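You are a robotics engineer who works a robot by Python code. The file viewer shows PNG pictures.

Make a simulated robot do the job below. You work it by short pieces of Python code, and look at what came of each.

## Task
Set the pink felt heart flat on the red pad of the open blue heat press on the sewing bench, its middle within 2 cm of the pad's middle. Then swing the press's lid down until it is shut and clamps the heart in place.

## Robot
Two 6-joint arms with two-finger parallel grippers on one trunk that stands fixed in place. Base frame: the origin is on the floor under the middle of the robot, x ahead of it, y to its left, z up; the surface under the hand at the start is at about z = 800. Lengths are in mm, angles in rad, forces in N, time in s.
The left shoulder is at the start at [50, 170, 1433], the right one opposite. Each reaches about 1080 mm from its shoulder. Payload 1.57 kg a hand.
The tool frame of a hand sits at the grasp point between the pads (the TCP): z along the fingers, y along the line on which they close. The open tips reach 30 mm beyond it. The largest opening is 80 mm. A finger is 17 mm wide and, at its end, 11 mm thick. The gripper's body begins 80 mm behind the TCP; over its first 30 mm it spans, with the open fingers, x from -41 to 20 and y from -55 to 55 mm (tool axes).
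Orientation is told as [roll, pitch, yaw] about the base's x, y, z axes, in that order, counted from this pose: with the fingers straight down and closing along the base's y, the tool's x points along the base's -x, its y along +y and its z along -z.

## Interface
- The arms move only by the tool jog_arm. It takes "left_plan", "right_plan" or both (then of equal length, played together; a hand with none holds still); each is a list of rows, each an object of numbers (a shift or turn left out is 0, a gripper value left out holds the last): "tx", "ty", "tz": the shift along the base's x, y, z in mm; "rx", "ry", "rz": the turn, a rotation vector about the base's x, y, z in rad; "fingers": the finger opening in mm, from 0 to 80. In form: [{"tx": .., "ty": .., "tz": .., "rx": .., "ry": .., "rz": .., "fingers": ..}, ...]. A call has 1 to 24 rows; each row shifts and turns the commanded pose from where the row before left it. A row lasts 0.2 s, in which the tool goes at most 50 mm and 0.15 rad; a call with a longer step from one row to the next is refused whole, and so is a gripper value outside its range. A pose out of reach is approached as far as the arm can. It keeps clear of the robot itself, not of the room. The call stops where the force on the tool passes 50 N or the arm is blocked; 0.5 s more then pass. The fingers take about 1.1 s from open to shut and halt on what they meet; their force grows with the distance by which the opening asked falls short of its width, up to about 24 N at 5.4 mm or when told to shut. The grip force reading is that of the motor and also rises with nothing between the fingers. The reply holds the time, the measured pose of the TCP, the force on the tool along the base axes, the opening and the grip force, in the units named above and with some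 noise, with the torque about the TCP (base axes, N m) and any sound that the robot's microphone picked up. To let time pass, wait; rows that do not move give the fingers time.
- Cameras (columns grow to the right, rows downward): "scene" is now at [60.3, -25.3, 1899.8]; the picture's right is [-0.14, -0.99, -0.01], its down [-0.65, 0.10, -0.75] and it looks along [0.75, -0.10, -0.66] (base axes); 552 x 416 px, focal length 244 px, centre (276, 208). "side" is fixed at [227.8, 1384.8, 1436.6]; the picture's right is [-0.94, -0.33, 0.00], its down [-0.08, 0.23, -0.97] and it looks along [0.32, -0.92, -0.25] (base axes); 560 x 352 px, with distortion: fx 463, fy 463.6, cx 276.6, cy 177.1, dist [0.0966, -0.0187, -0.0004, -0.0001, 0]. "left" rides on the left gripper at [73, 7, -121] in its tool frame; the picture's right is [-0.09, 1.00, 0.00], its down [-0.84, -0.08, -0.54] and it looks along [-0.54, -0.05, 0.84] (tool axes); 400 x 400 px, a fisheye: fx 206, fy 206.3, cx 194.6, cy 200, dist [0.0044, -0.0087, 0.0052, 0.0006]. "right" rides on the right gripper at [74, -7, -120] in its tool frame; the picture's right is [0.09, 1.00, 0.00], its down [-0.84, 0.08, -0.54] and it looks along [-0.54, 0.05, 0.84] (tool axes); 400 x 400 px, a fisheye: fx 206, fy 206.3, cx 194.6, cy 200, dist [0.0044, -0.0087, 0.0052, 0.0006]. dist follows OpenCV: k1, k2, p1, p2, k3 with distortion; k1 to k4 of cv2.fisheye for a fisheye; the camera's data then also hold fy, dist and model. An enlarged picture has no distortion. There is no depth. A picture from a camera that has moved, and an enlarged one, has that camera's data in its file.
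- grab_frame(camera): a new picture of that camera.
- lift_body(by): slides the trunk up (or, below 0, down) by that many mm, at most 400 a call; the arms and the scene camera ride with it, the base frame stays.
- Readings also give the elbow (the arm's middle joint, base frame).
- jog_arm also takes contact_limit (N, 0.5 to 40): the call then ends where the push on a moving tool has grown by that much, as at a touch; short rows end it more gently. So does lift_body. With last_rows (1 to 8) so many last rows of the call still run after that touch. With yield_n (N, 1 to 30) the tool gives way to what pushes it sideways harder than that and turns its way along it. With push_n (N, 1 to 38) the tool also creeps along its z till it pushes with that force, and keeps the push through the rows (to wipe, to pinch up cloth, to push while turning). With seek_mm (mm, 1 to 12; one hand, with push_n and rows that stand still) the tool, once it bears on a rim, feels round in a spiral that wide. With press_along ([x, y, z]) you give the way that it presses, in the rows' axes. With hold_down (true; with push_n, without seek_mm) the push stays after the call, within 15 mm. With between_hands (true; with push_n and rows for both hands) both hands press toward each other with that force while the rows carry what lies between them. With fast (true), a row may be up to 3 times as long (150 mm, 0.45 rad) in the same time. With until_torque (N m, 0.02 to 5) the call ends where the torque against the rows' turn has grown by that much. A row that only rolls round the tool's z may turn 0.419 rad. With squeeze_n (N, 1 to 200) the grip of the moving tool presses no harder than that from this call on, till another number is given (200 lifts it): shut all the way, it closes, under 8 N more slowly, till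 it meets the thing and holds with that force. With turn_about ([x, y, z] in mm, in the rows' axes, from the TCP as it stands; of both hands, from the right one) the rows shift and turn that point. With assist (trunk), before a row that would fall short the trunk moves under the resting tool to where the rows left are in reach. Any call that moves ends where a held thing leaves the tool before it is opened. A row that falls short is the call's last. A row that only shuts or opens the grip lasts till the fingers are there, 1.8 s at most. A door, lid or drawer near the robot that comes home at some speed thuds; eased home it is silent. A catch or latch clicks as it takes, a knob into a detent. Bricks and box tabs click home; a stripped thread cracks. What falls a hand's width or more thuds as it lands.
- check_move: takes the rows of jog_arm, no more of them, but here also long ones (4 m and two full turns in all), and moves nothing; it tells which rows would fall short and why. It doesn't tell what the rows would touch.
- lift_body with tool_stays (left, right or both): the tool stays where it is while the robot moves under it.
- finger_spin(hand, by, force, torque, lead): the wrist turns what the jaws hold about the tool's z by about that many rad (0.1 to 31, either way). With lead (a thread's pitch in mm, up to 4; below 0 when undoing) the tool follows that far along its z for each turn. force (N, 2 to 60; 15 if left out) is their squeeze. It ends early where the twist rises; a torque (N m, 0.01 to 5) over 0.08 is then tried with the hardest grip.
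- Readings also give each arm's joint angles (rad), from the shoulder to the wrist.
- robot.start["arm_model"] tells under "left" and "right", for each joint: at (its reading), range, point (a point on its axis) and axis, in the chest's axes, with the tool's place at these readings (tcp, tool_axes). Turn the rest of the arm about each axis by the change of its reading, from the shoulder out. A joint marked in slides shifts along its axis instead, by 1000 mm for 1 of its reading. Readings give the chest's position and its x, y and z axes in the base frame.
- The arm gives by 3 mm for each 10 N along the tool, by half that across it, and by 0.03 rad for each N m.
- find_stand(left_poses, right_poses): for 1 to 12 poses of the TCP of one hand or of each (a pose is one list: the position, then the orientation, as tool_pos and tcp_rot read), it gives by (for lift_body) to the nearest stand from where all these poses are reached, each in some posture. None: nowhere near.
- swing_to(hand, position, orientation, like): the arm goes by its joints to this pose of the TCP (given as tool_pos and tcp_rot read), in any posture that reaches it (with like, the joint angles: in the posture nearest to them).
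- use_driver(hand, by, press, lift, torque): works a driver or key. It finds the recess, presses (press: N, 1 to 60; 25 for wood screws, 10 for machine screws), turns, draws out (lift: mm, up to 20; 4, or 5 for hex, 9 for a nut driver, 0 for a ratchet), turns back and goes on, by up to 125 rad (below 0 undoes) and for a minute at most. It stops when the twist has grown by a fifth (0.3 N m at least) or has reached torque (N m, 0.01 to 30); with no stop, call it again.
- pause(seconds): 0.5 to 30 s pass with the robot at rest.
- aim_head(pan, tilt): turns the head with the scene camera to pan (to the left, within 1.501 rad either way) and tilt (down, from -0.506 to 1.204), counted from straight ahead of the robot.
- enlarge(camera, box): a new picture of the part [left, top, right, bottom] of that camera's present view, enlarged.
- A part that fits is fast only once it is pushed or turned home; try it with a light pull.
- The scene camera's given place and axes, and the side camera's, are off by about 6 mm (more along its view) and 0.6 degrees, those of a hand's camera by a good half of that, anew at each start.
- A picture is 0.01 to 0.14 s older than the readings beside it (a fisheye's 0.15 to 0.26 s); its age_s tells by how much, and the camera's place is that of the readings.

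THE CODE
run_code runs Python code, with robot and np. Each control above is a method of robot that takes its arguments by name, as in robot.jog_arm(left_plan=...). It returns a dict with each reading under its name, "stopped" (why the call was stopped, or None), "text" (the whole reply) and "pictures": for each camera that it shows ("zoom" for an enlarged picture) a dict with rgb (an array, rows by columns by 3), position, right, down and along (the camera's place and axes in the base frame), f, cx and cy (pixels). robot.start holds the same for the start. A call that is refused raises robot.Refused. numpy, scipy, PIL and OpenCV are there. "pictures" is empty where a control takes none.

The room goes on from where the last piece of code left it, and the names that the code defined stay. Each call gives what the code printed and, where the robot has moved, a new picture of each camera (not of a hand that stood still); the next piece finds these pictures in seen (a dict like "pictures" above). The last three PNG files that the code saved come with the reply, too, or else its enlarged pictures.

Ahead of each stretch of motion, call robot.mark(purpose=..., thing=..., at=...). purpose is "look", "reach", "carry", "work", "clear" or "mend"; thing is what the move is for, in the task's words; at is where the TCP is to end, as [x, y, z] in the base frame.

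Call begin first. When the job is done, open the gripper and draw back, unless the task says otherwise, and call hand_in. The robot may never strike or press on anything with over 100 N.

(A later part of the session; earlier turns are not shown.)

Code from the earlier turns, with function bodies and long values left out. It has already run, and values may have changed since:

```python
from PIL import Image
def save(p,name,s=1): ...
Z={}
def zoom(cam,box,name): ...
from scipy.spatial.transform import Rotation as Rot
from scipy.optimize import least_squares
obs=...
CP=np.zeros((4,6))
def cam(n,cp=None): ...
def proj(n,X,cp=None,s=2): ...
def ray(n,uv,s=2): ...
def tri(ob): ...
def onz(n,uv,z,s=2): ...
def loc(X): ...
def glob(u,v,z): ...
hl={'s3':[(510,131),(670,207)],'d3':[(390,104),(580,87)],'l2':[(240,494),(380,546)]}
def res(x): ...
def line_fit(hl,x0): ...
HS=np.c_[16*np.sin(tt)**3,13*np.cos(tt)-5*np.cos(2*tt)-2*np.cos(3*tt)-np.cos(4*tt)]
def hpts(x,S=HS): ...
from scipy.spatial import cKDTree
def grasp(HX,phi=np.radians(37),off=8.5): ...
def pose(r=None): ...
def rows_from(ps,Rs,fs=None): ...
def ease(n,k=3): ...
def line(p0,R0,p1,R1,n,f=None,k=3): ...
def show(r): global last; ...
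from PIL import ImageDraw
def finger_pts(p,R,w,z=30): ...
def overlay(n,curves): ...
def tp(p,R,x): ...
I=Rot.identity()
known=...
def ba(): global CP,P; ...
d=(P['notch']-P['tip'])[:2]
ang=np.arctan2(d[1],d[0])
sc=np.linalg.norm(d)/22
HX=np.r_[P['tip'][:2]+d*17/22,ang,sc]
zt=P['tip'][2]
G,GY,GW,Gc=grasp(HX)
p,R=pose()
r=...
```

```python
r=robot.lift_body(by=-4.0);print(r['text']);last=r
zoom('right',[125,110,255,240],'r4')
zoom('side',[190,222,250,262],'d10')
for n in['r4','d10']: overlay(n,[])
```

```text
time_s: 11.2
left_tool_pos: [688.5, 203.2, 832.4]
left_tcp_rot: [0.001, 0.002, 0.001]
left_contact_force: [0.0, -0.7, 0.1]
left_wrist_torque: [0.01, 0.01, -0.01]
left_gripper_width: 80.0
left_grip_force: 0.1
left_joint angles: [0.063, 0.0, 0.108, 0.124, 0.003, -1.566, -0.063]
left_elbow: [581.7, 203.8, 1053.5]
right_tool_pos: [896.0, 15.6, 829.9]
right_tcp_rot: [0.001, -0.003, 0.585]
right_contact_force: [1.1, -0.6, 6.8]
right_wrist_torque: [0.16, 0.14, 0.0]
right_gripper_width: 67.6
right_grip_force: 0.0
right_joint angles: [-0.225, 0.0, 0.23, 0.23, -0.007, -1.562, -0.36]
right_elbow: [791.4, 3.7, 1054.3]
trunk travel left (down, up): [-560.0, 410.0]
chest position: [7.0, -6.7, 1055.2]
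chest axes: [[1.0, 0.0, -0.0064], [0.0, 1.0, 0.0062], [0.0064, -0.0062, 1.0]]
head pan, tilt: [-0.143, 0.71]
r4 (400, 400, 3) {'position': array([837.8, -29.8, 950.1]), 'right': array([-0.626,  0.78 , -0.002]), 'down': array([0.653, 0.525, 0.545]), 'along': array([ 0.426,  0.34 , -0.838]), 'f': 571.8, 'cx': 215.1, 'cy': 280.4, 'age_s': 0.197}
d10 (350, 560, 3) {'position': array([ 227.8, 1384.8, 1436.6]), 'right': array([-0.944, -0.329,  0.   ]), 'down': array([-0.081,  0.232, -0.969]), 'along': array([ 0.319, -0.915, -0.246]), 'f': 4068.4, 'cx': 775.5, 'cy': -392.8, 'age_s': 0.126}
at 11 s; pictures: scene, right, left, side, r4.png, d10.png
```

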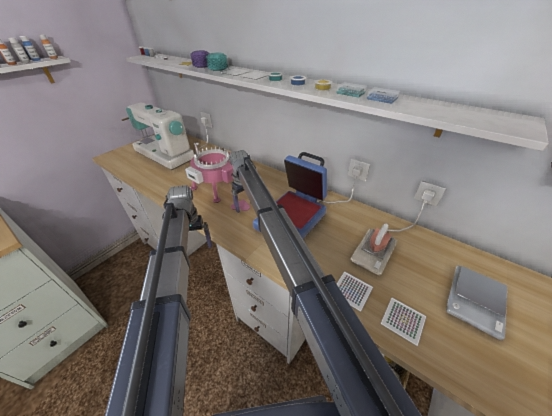

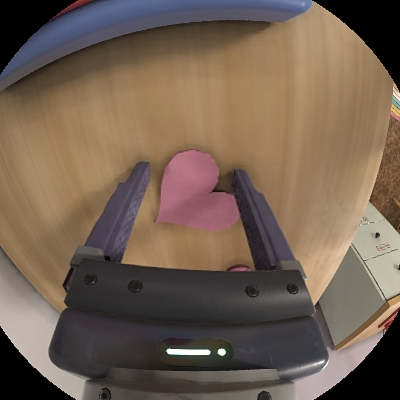

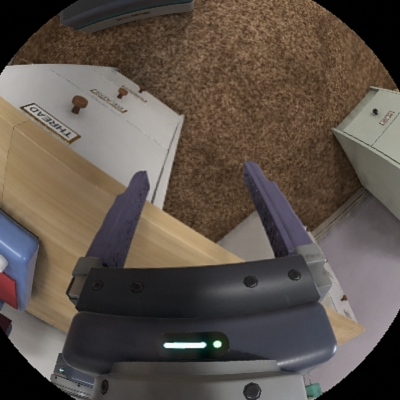

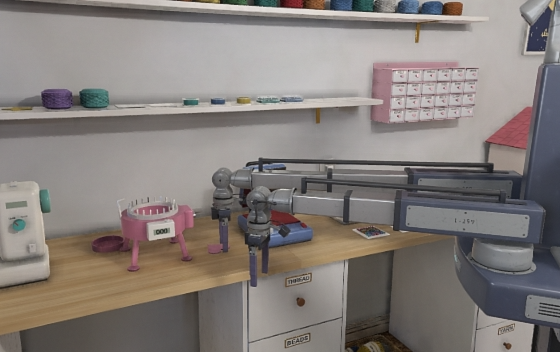

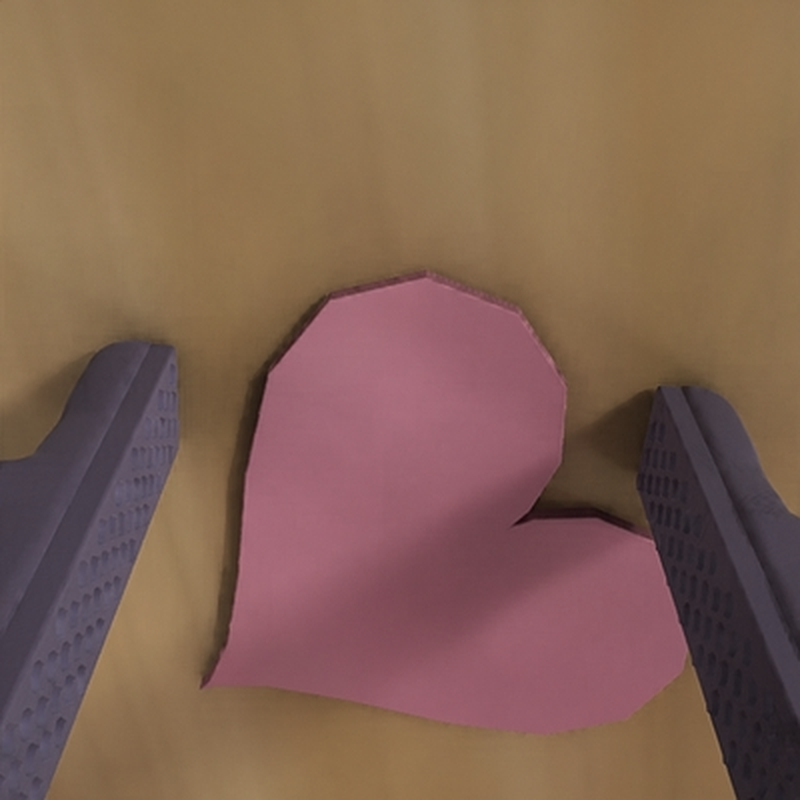

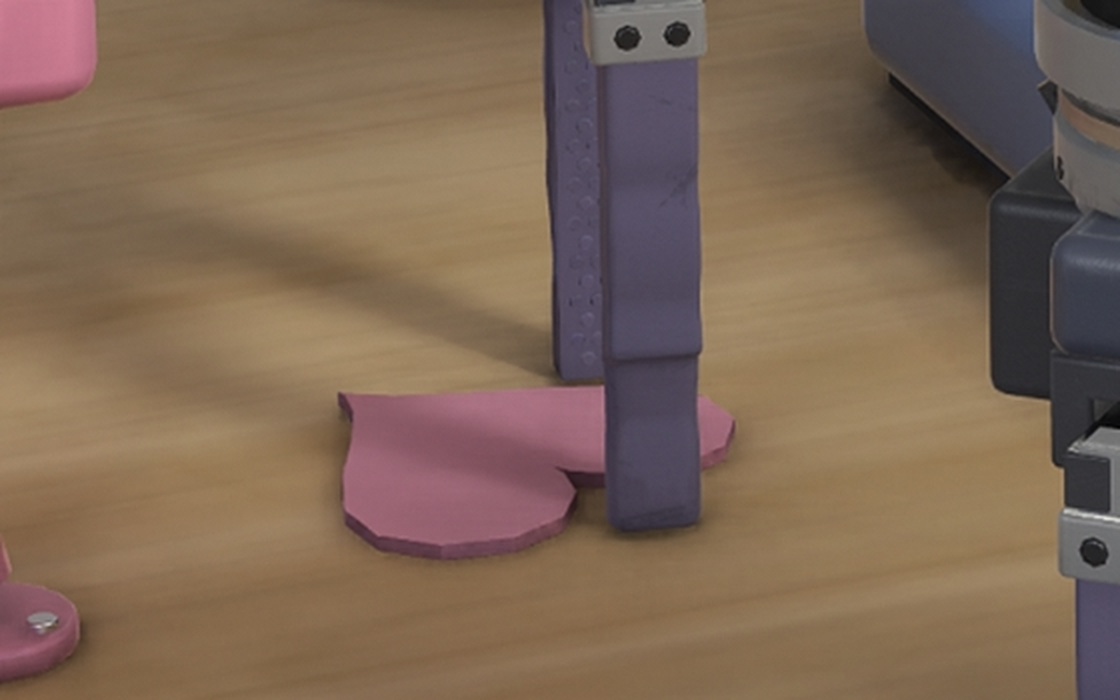

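```python
r=robot.jog_arm(right_plan=[dict(fingers=0)],squeeze_n=11);print(r['text']);last=r
zoom('right',[125,110,255,240],'r5')
zoom('side',[190,222,250,262],'d11')
for n in['r5','d11']: overlay(n,[])
```

```text
time_s: 12.8
left_tool_pos: [688.6, 203.4, 832.4]
left_tcp_rot: [0.001, 0.002, 0.001]
left_contact_force: [-0.7, 0.9, 0.4]
left_mean force: [0.24, 0.05, -0.08]
left_wrist_torque: [0.01, 0.0, -0.01]
left_gripper_width: 80.0
left_grip_force: 0.0
left_joint angles: [0.063, 0.0, 0.108, 0.124, 0.003, -1.566, -0.063]
left_elbow: [581.7, 203.8, 1053.5]
right_tool_pos: [894.5, 16.7, 830.2]
right_tcp_rot: [0.001, -0.001, 0.585]
right_contact_force: [-1.6, 1.7, 6.4]
right_mean force: [-0.06, 0.5, 5.96]
right_wrist_torque: [-0.11, -0.02, -0.02]
right_gripper_width: 54.3
right_grip_force: 11.5
right_joint angles: [-0.227, 0.0, 0.23, 0.23, -0.007, -1.564, -0.36]
right_elbow: [789.3, 2.5, 1056.7]
right joints allow a turn about the tool's z of: [3.316, -2.618]
trunk travel left (down, up): [-560.0, 410.0]
chest position: [7.0, -6.5, 1055.3]
chest axes: [[1.0, 0.0001, -0.0064], [-0.0001, 1.0, 0.0061], [0.0064, -0.0061, 1.0]]
head pan, tilt: [-0.143, 0.71]
r5 (400, 400, 3) {'position': array([835.9, -29.9, 950. ]), 'right': array([-0.626,  0.779, -0.002]), 'down': array([0.653, 0.526, 0.545]), 'along': array([ 0.426,  0.34 , -0.838]), 'f': 571.8, 'cx': 215.1, 'cy': 280.4, 'age_s': 0.195}
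d11 (350, 560, 3) {'position': array([ 227.8, 1384.8, 1436.6]), 'right': array([-0.944, -0.329,  0.   ]), 'down': array([-0.081,  0.232, -0.969]), 'along': array([ 0.319, -0.915, -0.246]), 'f': 4068.4, 'cx': 775.5, 'cy': -392.8, 'age_s': 0.123}
at 13 s; pictures: scene, right, side, r5.png, d11.png
```

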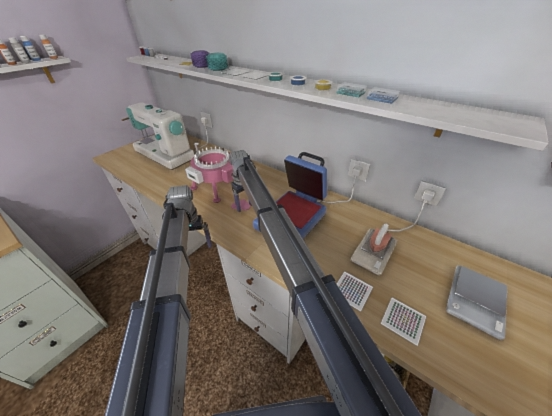

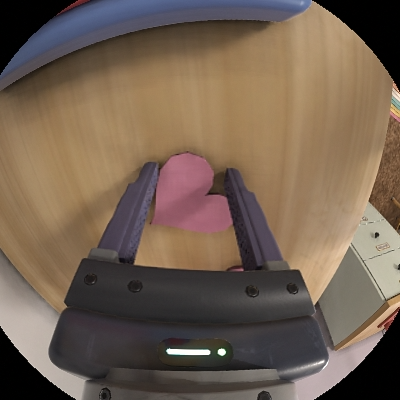

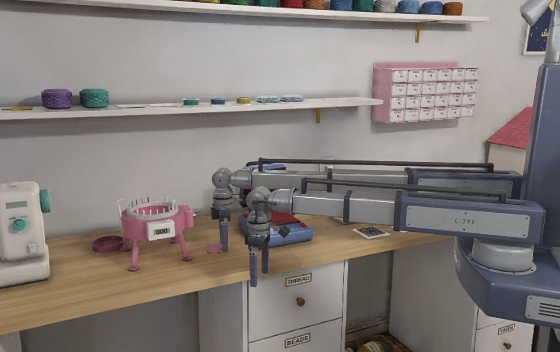

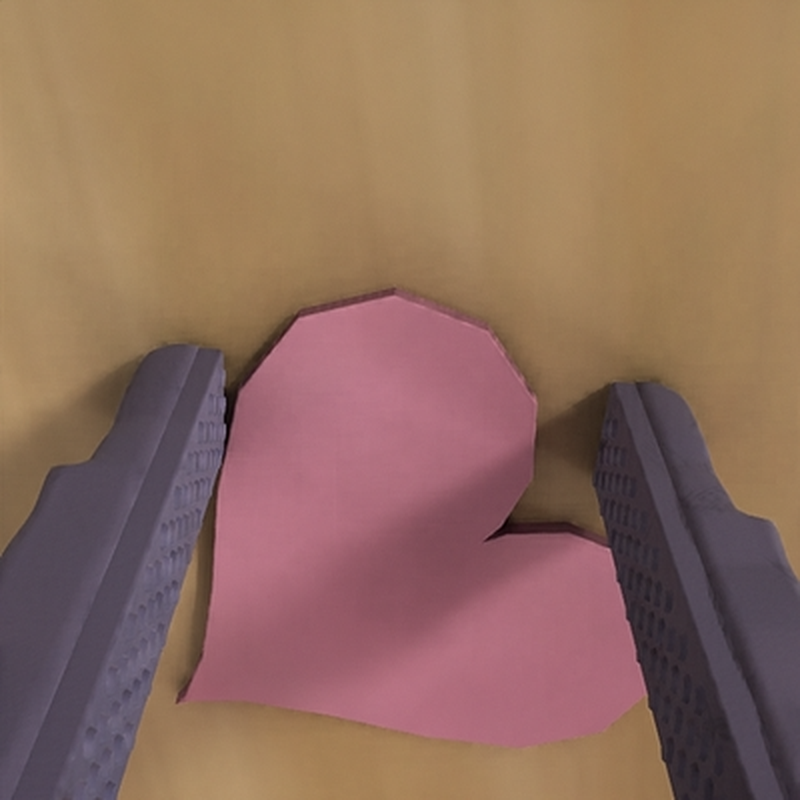

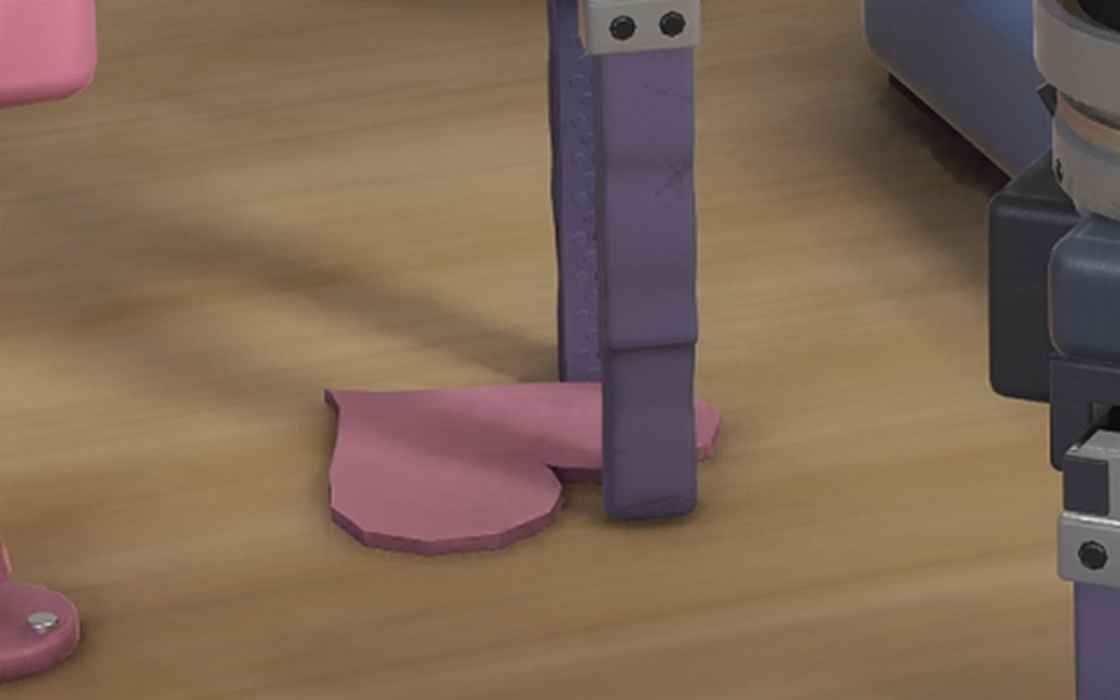

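```python
C=np.mean([P[k] for k in ['padBL','padBR','padFL','padFR']],0)
U=(P['padBL']+P['padBR']-P['padFL']-P['padFR']);U[2]=0;U/=np.linalg.norm(U);V=np.array([-U[1],U[0],0])
print(C,U)
robot.mark(purpose='carry',thing='pink felt heart',at=[float(x) for x in glob(-26,0,884)])
r=robot.lift_body(by=15);show(r)
zoom('right',[125,110,255,240],'r6')
zoom('side',[190,222,250,262],'d12')
for n in['r6','d12']: overlay(n,[])
```

```text
[ 795.084 -187.648  853.179] [ 0.707 -0.707  0.   ]
stopped None {'time_s': 13.8, 'left_tool_pos': [689.0, 203.9, 845.6], 'left_contact_force': [0.2, -0.4, 0.8], 'right_tool_pos': [896.4, 15.8, 842.7], 'right_tcp_rot': [0.001, -0.004, 0.587], 'right_contact_force': [-0.5, 0.1, -0.2], 'right_wrist_torque': [0.0, -0.04, -0.02], 'right_gripper_width': 54.3, 'right_grip_force': 11.3, 'right_joint angles': [-0.225, 0.0, 0.23, 0.23, -0.005, -1.562, -0.36], 'right_elbow': [789.5, -1.6, 1065.1], 'chest position': [7.9, -5.9, 1069.9]}
r6 (400, 400, 3) {'position': array([837.4, -29.2, 963.4]), 'right': array([-0.627,  0.779,  0.001]), 'down': array([0.653, 0.525, 0.545]), 'along': array([ 0.424,  0.343, -0.839]), 'f': 571.8, 'cx': 215.1, 'cy': 280.4, 'age_s': 0.19}
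d12 (350, 560, 3) {'position': array([ 227.8, 1384.8, 1436.6]), 'right': array([-0.944, -0.329,  0.   ]), 'down': array([-0.081,  0.232, -0.969]), 'along': array([ 0.319, -0.915, -0.246]), 'f': 4068.4, 'cx': 775.5, 'cy': -392.8, 'age_s': 0.118}
at 14 s; pictures: scene, right, left, side, r6.png, d12.png
```

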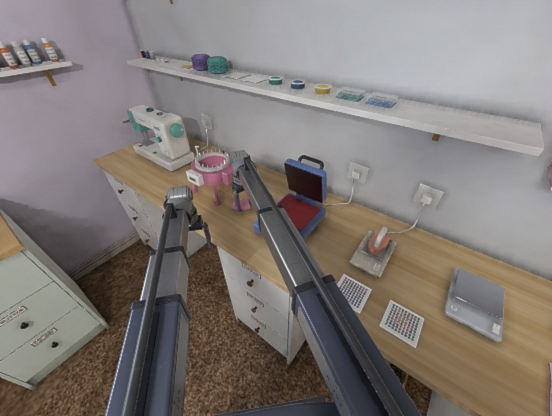

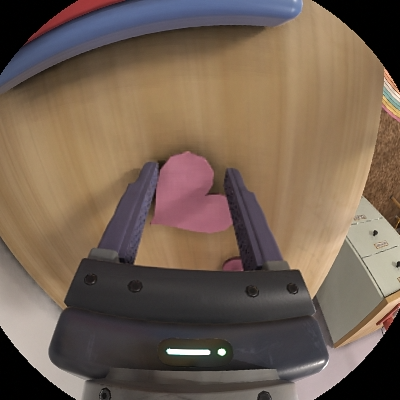

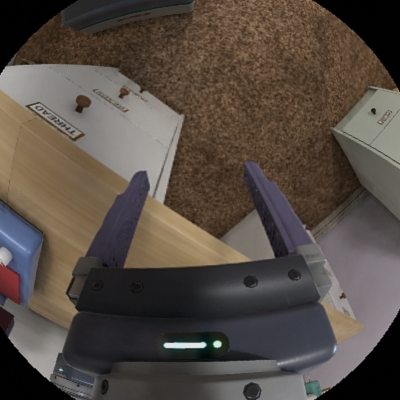

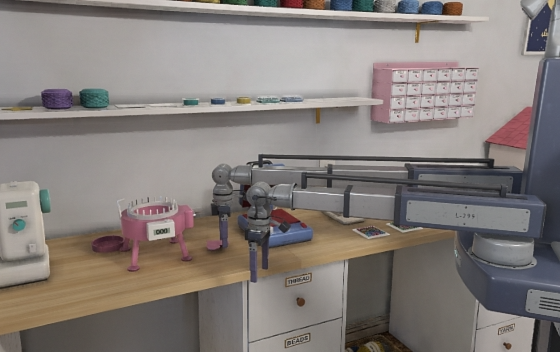

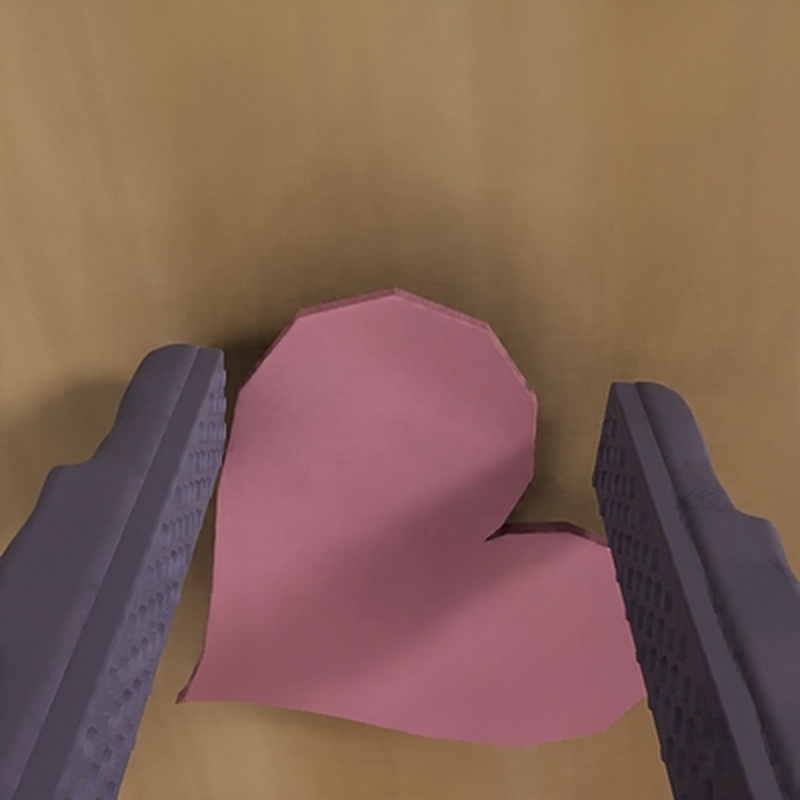

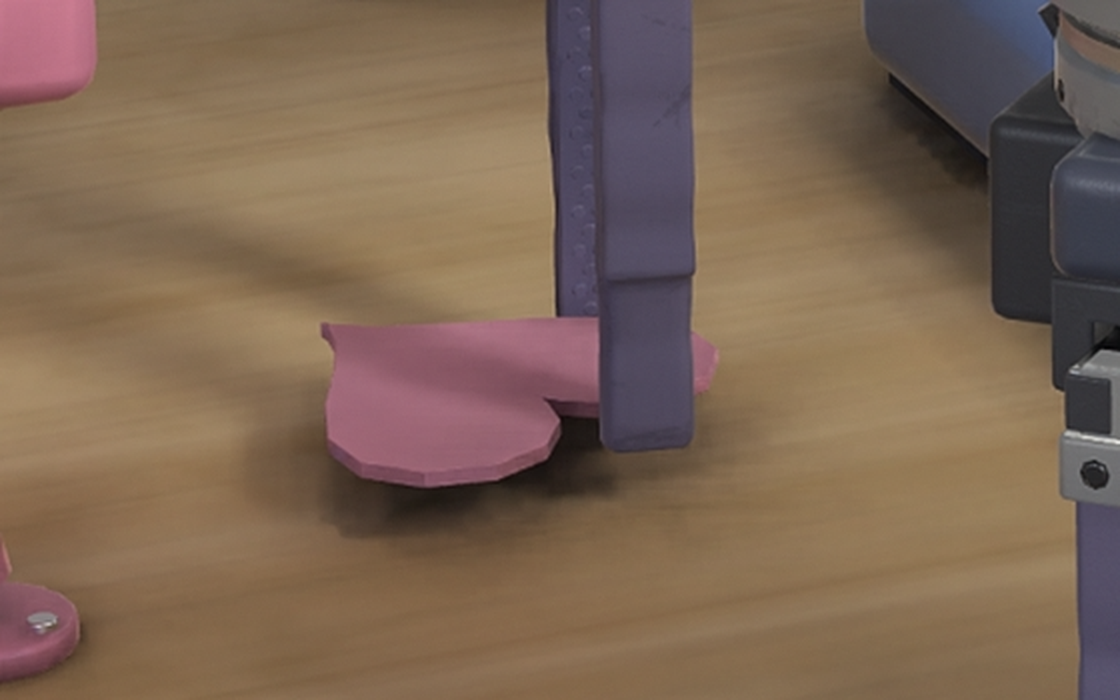

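```python
p,R=pose();zt=p[2]-27
nt=onz('r6',(486,541),zt);tpp=onz('r6',(176,703),zt)
print(nt,tpp,np.linalg.norm(nt-tpp))
mid=tpp+(nt-tpp)*16.3/22
off=R.inv().apply(mid-p);print('middle in hand',off)
R1=Rot.from_euler('z',np.arctan2(U[1],U[0]))
T=C-R1.apply(off);print(T,loc(T))
robot.mark(purpose='carry',thing='pink felt heart',at=[float(T[0]),float(T[1]),884.5])
r=robot.lift_body(by=63);show(r)
if r['stopped'] is None and r['right_gripper_width']>50:
    p0,R0=pose();p1=np.r_[T[:2],p0[2]]
    s=ease(14,3);w=(R1*R0.inv()).as_rotvec()
    rows=rows_from([p0+(p1-p0)*t-U*14*np.sin(np.pi*t) for t in s],[Rot.from_rotvec(w*t)*R0 for t in s])
    c=robot.check_move(right_plan=rows)['text'];print(c)
    if c.startswith('every'):
        r=robot.jog_arm(right_plan=rows);show(r)
zoom('right',[60,60,330,330],'r7')
zoom('side',[230,185,320,250],'d13')
for n in['r7','d13']: overlay(n,[np.array([P[k] for k in['padBL','padBR','padFR','padFL','padBL']])])
```

```text
[905.22   37.695 815.7  ] [963.282  17.4   815.7  ] 61.5064713473247
middle in hand [ 28.975   0.607 -27.117]
[ 774.177 -167.578  880.296] [-28.975  -0.607 880.296]
stopped None {'time_s': 15.1, 'left_tool_pos': [689.2, 203.8, 909.7], 'left_contact_force': [-0.2, 0.4, 0.3], 'right_tool_pos': [894.8, 15.9, 908.0], 'right_tcp_rot': [0.001, -0.004, 0.587], 'right_contact_force': [-0.5, -0.3, 0.0], 'right_wrist_torque': [0.01, 0.02, -0.01], 'right_gripper_width': 54.3, 'right_grip_force': 11.5, 'right_joint angles': [-0.225, 0.0, 0.23, 0.23, -0.003, -1.562, -0.36], 'right_elbow': [789.5, 0.6, 1132.1], 'chest position': [6.9, -7.0, 1133.2]}
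every row is in reach
stopped None {'time_s': 18.5, 'left_tool_pos': [689.0, 203.6, 910.0], 'left_contact_force': [0.7, -0.4, 0.3], 'right_tool_pos': [775.2, -166.3, 907.2], 'right_tcp_rot': [-0.005, 0.007, -0.785], 'right_contact_force': [0.1, 0.3, -0.1], 'right_wrist_torque': [0.0, 0.0, 0.0], 'right_gripper_width': 54.3, 'right_grip_force': 11.5, 'right_joint angles': [-0.014, 0.0, 0.159, 0.159, -0.005, -1.573, 0.799], 'right_elbow': [667.8, -162.7, 1134.4], 'chest position': [6.6, -7.4, 1133.2]}
r7 (400, 400, 3) {'position': array([ 718.2, -120.4, 1027.6]), 'right': array([ 0.639,  0.769, -0.003]), 'down': array([ 0.65 , -0.537,  0.537]), 'along': array([ 0.411, -0.345, -0.844]), 'f': 209.2, 'cx': 198.9, 'cy': 210.4, 'age_s': 0.194}
d13 (350, 560, 3) {'position': array([ 227.8, 1384.8, 1436.6]), 'right': array([-0.944, -0.329,  0.   ]), 'down': array([-0.081,  0.232, -0.969]), 'along': array([ 0.319, -0.915, -0.246]), 'f': 2502.1, 'cx': 288.5, 'cy': -42.7, 'age_s': 0.123}
at 18 s; pictures: scene, right, left, side, r7.png, d13.png
```

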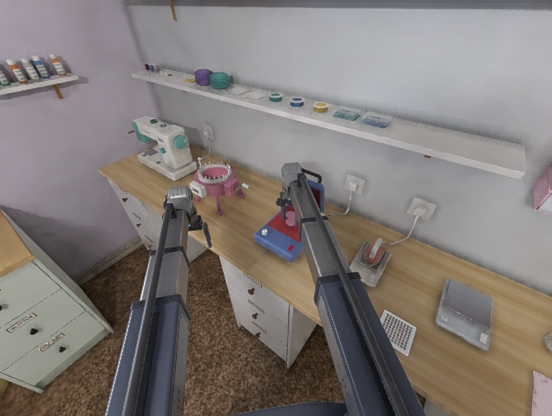

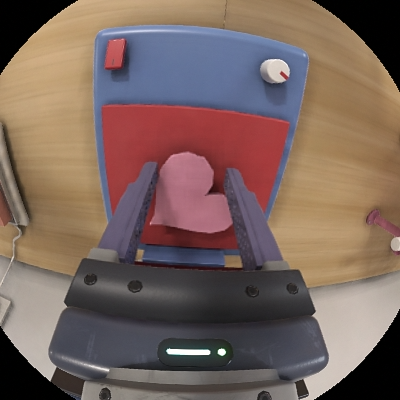

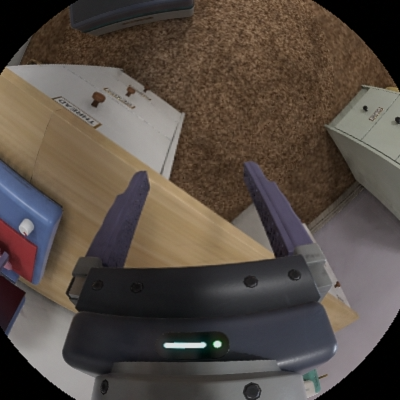

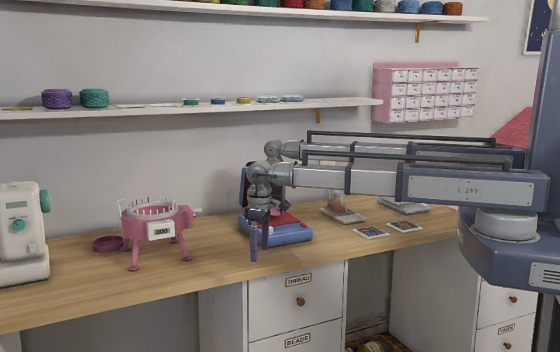

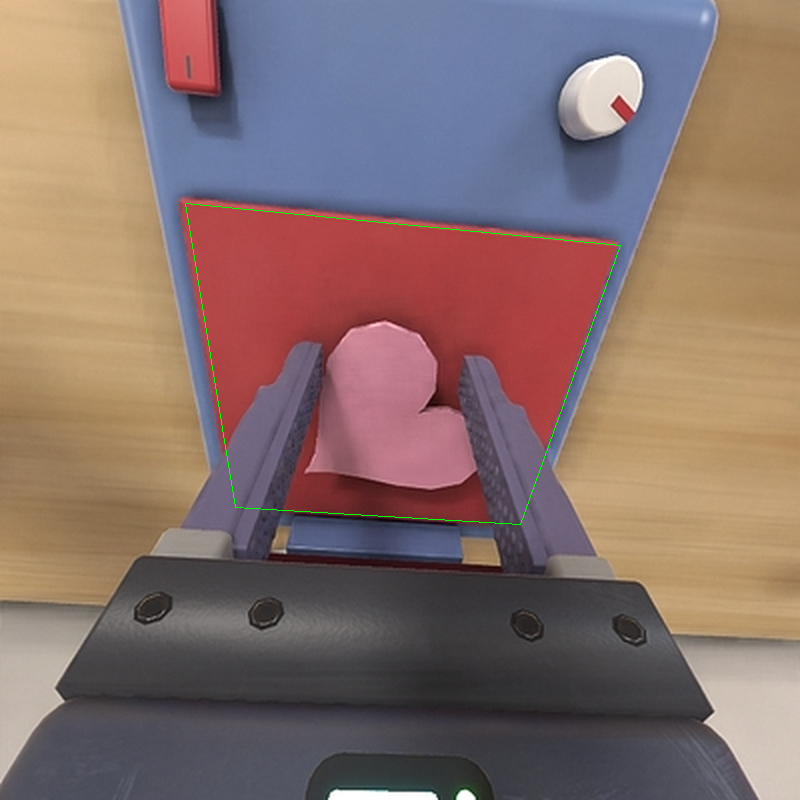

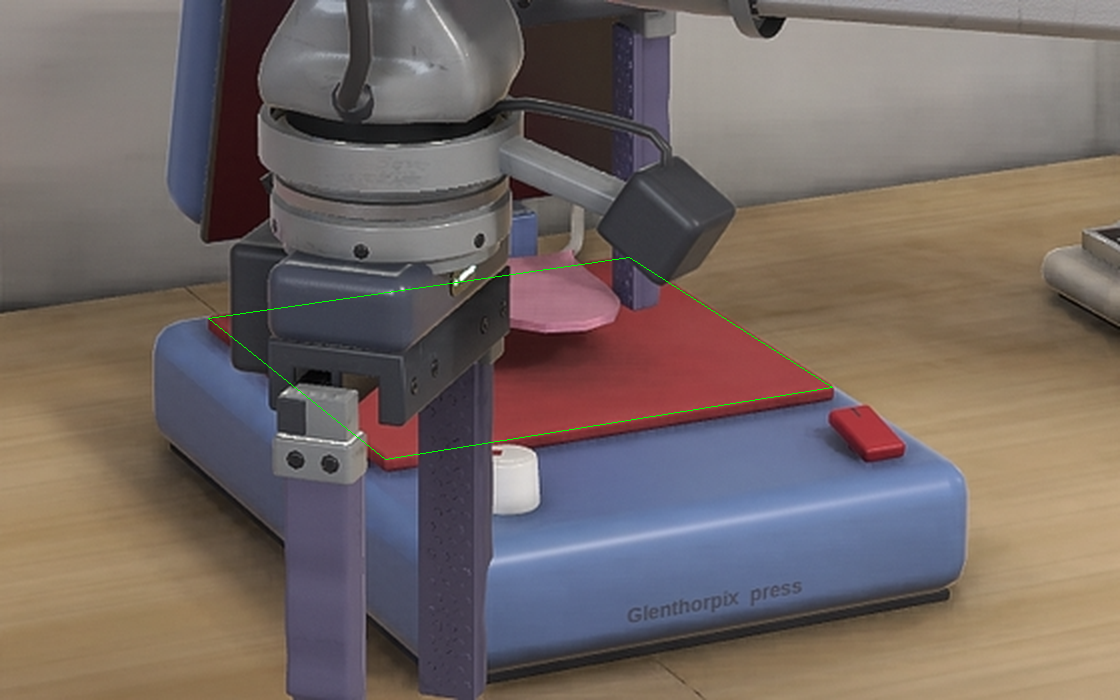

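```python
r=robot.lift_body(by=-23.2,contact_limit=12);show(r)
zoom('right',[60,60,330,330],'r8')
zoom('side',[250,200,300,232],'d14')
for n in['r8','d14']: overlay(n,[])
```

```text
stopped the force on the tool changed by as much as was asked; the commanded pose is now the measured one {'time_s': 20.7, 'left_tool_pos': [689.1, 204.7, 888.6], 'left_contact_force': [-0.8, 0.0, 0.1], 'right_tool_pos': [776.7, -166.9, 886.3], 'right_tcp_rot': [0.0, 0.001, -0.782], 'right_contact_force': [-0.7, 0.7, 11.8], 'right_wrist_torque': [-0.12, -0.04, 0.01], 'right_gripper_width': 46.4, 'right_grip_force': 6.1, 'right_joint angles': [-0.014, 0.0, 0.159, 0.159, -0.005, -1.567, 0.798], 'right_elbow': [666.3, -161.1, 1111.1], 'chest position': [6.4, -7.7, 1112.2]}
r8 (400, 400, 3) {'position': array([ 717.3, -119.2, 1006.3]), 'right': array([0.636, 0.771, 0.001]), 'down': array([ 0.648, -0.535,  0.541]), 'along': array([ 0.418, -0.344, -0.841]), 'f': 209.2, 'cx': 198.9, 'cy': 210.4, 'age_s': 0.217}
d14 (350, 560, 3) {'position': array([ 227.8, 1384.8, 1436.6]), 'right': array([-0.944, -0.329,  0.   ]), 'down': array([-0.081,  0.232, -0.969]), 'along': array([ 0.319, -0.915, -0.246]), 'f': 5085.5, 'cx': 297.4, 'cy': -251.2, 'age_s': 0.112}
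at 21 s; pictures: scene, right, left, side, r8.png, d14.png
```

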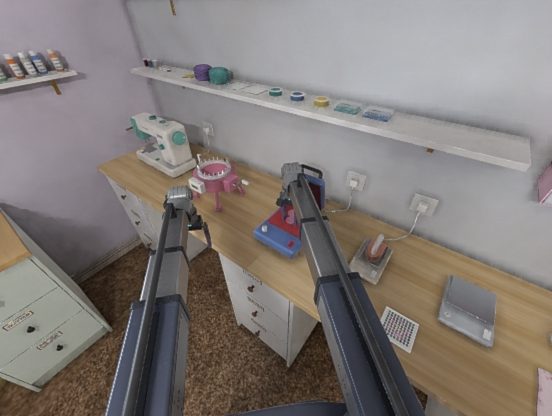

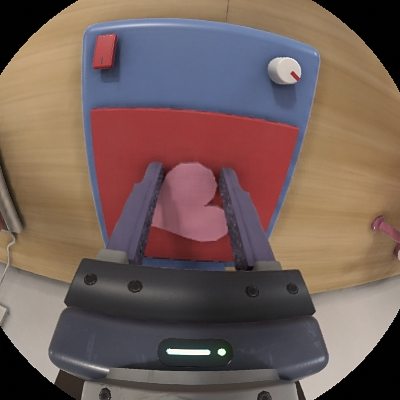

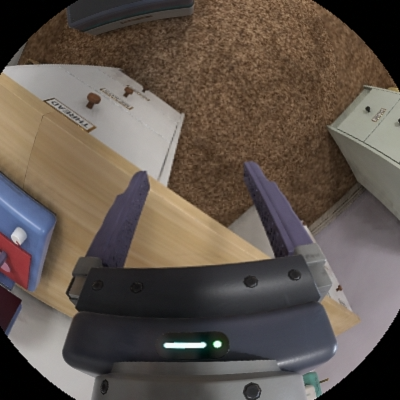

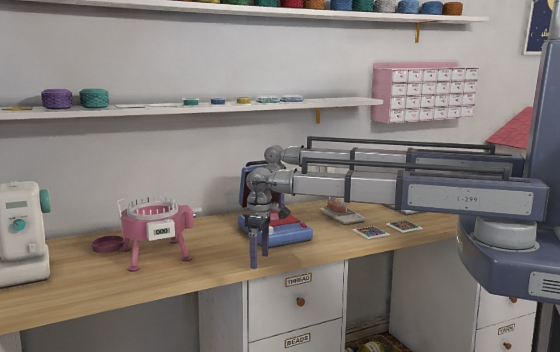

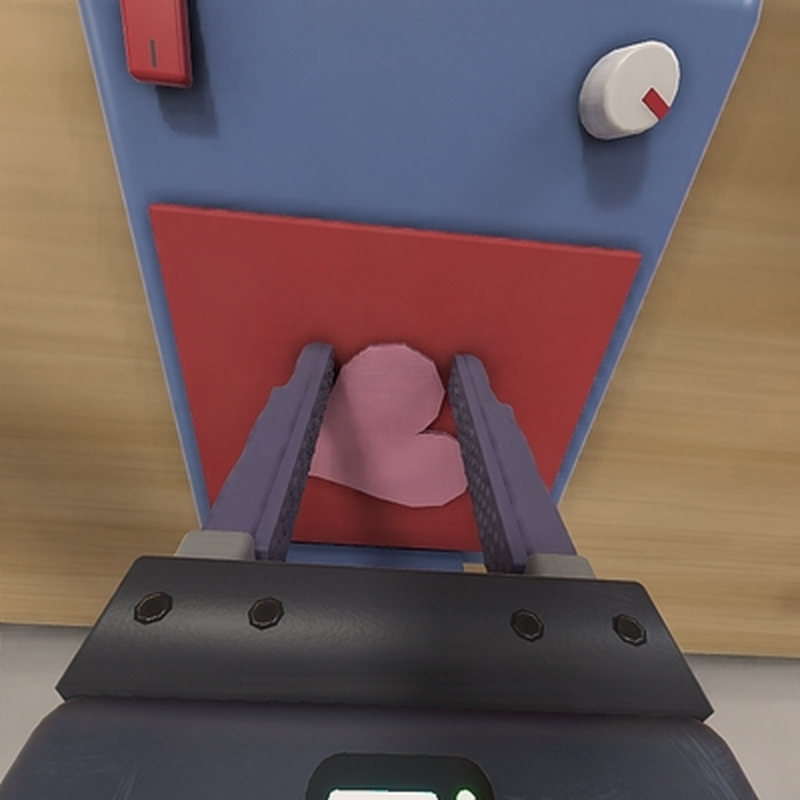

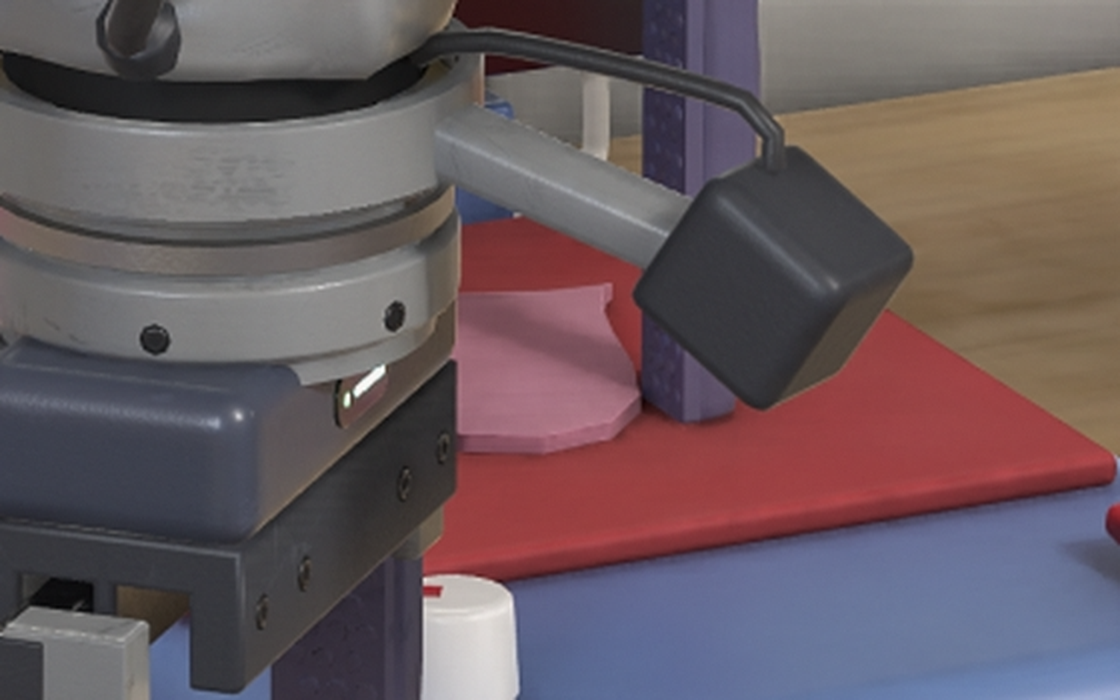

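```python
zoom('right',[125,135,255,265],'r9');overlay('r9',[])
for zp in(854,856):
    print('pad',[loc(onz('r8',uv,zp)) for uv in[(150,209),(641,258),(300,541),(470,550)]])
    nt=loc(onz('r8',(417,435),zp+3));tpp=loc(onz('d14',(611,283),zp+3));print(nt,tpp)
    O=np.array([onz('r8',uv,zp+3) for uv in[(344,367),(370,347),(405,344),(433,363),(445,392),(438,416),(427,429),(417,435),(430,433),(450,437),(465,456),(462,493),(443,505),(416,507),(385,500),(351,487),(322,477)]])
    s=least_squares(lambda x:cKDTree(hpts(np.r_[x,2.8])).query(O[:,:2])[0],[C[0]+8,C[1]-8,np.radians(70)],x_scale=[1,1,.02],diff_step=1e-4)
    hx=np.r_[s.x,2.8];print(hx,np.abs(s.fun).max(),[loc(np.r_[hpts(hx,[0,y])[0],0]) for y in(0.8,0,-2.5)])
```

```text
r9 (400, 400, 3) {'position': array([ 717.3, -119.2, 1006.3]), 'right': array([0.636, 0.771, 0.001]), 'down': array([ 0.648, -0.535,  0.541]), 'along': array([ 0.418, -0.344, -0.841]), 'f': 589.4, 'cx': 215.0, 'cy': 199.8, 'age_s': 0.217}
pad [array([-79.52 , -85.734, 854.   ]), array([-79.685,  82.921, 854.   ]), array([ 78.932, -41.823, 854.   ]), array([ 78.266,  51.709, 854.   ])]
[  1.284  12.721 857.   ] [ 30.036 -42.233 857.   ]
[ 799.611 -193.265    1.225    2.8  ] 1.5004802810655302 [array([6.219, 1.26 , 0.   ]), array([ 7.173, -0.767,  0.   ]), array([10.157, -7.099,  0.   ])]
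pad [array([-79.839, -84.714, 856.   ]), array([-80.002,  81.76 , 856.   ]), array([ 76.563, -41.371, 856.   ]), array([ 75.906,  50.951, 856.   ])]
[ -0.108  12.462 859.   ] [ 24.716 -39.625 859.   ]
[ 798.298 -192.452    1.222    2.8  ] 1.5967583186884882 [array([4.721, 0.908, 0.   ]), array([ 5.67 , -1.121,  0.   ]), array([ 8.634, -7.463,  0.   ])]
at 21 s; pictures: r9.png
```

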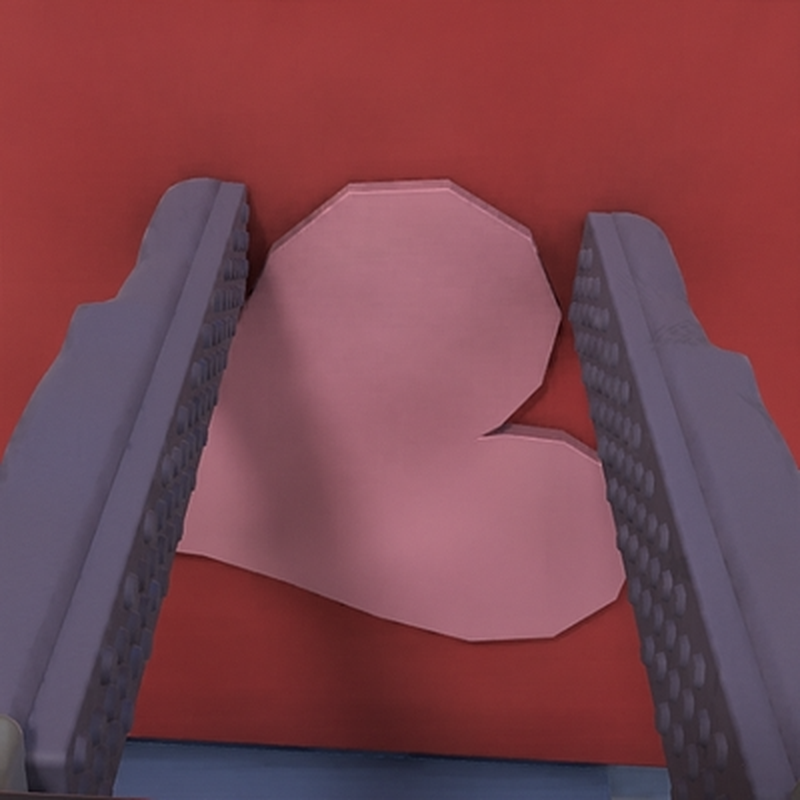

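```python
p,R=pose()
robot.mark(purpose='clear',thing='pink felt heart',at=[float(p[0]),float(p[1]),930.0])
r=robot.jog_arm(right_plan=[dict(fingers=60)]);show(r)
for k in P: print(k,loc(P[k]))
hb,f=line_fit(hl,[115,1040]);print('handle',hb,f)
def plane(n,a,b):
    o,d1=ray(n,a);o,d2=ray(n,b);d=(d1/np.hypot(d1@U,d1[2])+d2/np.hypot(d2@U,d2[2]))/2
    t=np.array([d@U,d[2]]);t/=np.linalg.norm(t);nn=np.array([-t[1],t[0]]);oo=loc(o)[[0,2]];return nn,nn@oo
pt=loc((P['plTL']+P['plTR'])/2)[[0,2]];pb=loc((P['plBL']+P['plBR'])/2)[[0,2]]
es=(pt-pb)/np.linalg.norm(pt-pb);eh=np.array([es[1],-es[0]]);A0=np.arctan2(es[1],-es[0]);print('open',np.degrees(A0))
for n,a,b in[('s3',(340,152),(715,342)),('d3',(330,148),(740,108)),('l2',(140,385),(500,533))]:
    nn,c=plane(n,a,b)
    print(n,nn,[(rho,round((c-rho-nn@(pt-es*rho))/(nn@eh)+rho,1)) for rho in(8,10,12)])
for n,a,b in[('s3',(520,107),(680,186)),('s3',(490,148),(660,230)),('l2',(250,519),(370,563)),('l2',(250,472),(380,524)),('d3',(390,81),(570,65)),('d3',(390,128),(570,110))]:
    nn,c=plane(n,a,b);print('bar radius',n,c-nn@hb)
for g in(0,3):
    q=np.array([loc((P['padBL']+P['padBR'])/2)[0],C[2]+g]);ch=pb-q;h=(pb+q)/2+np.array([ch[1],-ch[0]])/2/np.tan(A0/2);print(g,h,np.linalg.norm(hb-h))
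zoom('right',[60,60,330,330],'r10');overlay('r10',[])
```

```text
stopped None {'time_s': 22.1, 'left_tool_pos': [687.2, 204.6, 889.1], 'left_contact_force': [-0.4, 0.2, 0.1], 'right_tool_pos': [777.2, -166.5, 886.3], 'right_tcp_rot': [0.0, 0.0, -0.782], 'right_contact_force': [1.6, 0.7, 12.7], 'right_mean force': [-0.17, -0.12, 12.3], 'right_wrist_torque': [-0.03, 0.03, -0.02], 'right_gripper_width': 59.2, 'right_grip_force': 0.1, 'right_joint angles': [-0.016, 0.0, 0.159, 0.159, -0.005, -1.566, 0.798], 'right_elbow': [666.3, -161.1, 1111.1], 'chest position': [6.5, -7.6, 1112.2]}
padBL [ 78.602  84.244 853.142]
padBR [ 79.102 -84.244 853.23 ]
padFL [-78.978  84.375 853.186]
padFR [-78.726 -84.375 853.159]
plTL [  41.93    84.145 1033.342]
plTR [  42.195  -84.319 1033.482]
plBL [ 81.775  83.406 881.348]
plBR [ 82.189 -84.114 881.401]
notch [-86.333 233.338 801.916]
tip [-31.285 260.143 801.884]
knob [-121.962   60.086  865.26 ]
hbL [ 89.989  48.436 871.264]
hbR [ 87.783 -49.496 872.178]
seam [-278.538   20.281  799.086]
handle [ 114.901 1043.759] [ 1.531 -1.186 -0.296  0.709 -1.706  0.926]
open 75.28820317723607
s3 [0.767 0.642] [(8, np.float64(38.1)), (10, np.float64(38.9)), (12, np.float64(39.6))]
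d3 [0.241 0.97 ] [(8, np.float64(39.0)), (10, np.float64(40.5)), (12, np.float64(42.0))]
l2 [0.517 0.856] [(8, np.float64(36.8)), (10, np.float64(38.0)), (12, np.float64(39.1))]
bar radius s3 7.538776219412966
bar radius s3 -7.803602047732511
bar radius l2 7.589072140843541
bar radius l2 -8.44831443340047
bar radius d3 7.118274632659677
bar radius d3 -7.259214605082889
0 [ 98.694 865.248] 179.24588458035976
3 [ 96.749 866.748] 177.9399307206286
r10 (400, 400, 3) {'position': array([ 717.4, -117.9, 1005.8]), 'right': array([0.637, 0.771, 0.   ]), 'down': array([ 0.647, -0.536,  0.542]), 'along': array([ 0.418, -0.345, -0.84 ]), 'f': 209.2, 'cx': 198.9, 'cy': 210.4, 'age_s': 0.201}
at 22 s; pictures: scene, right, side, r10.png
```

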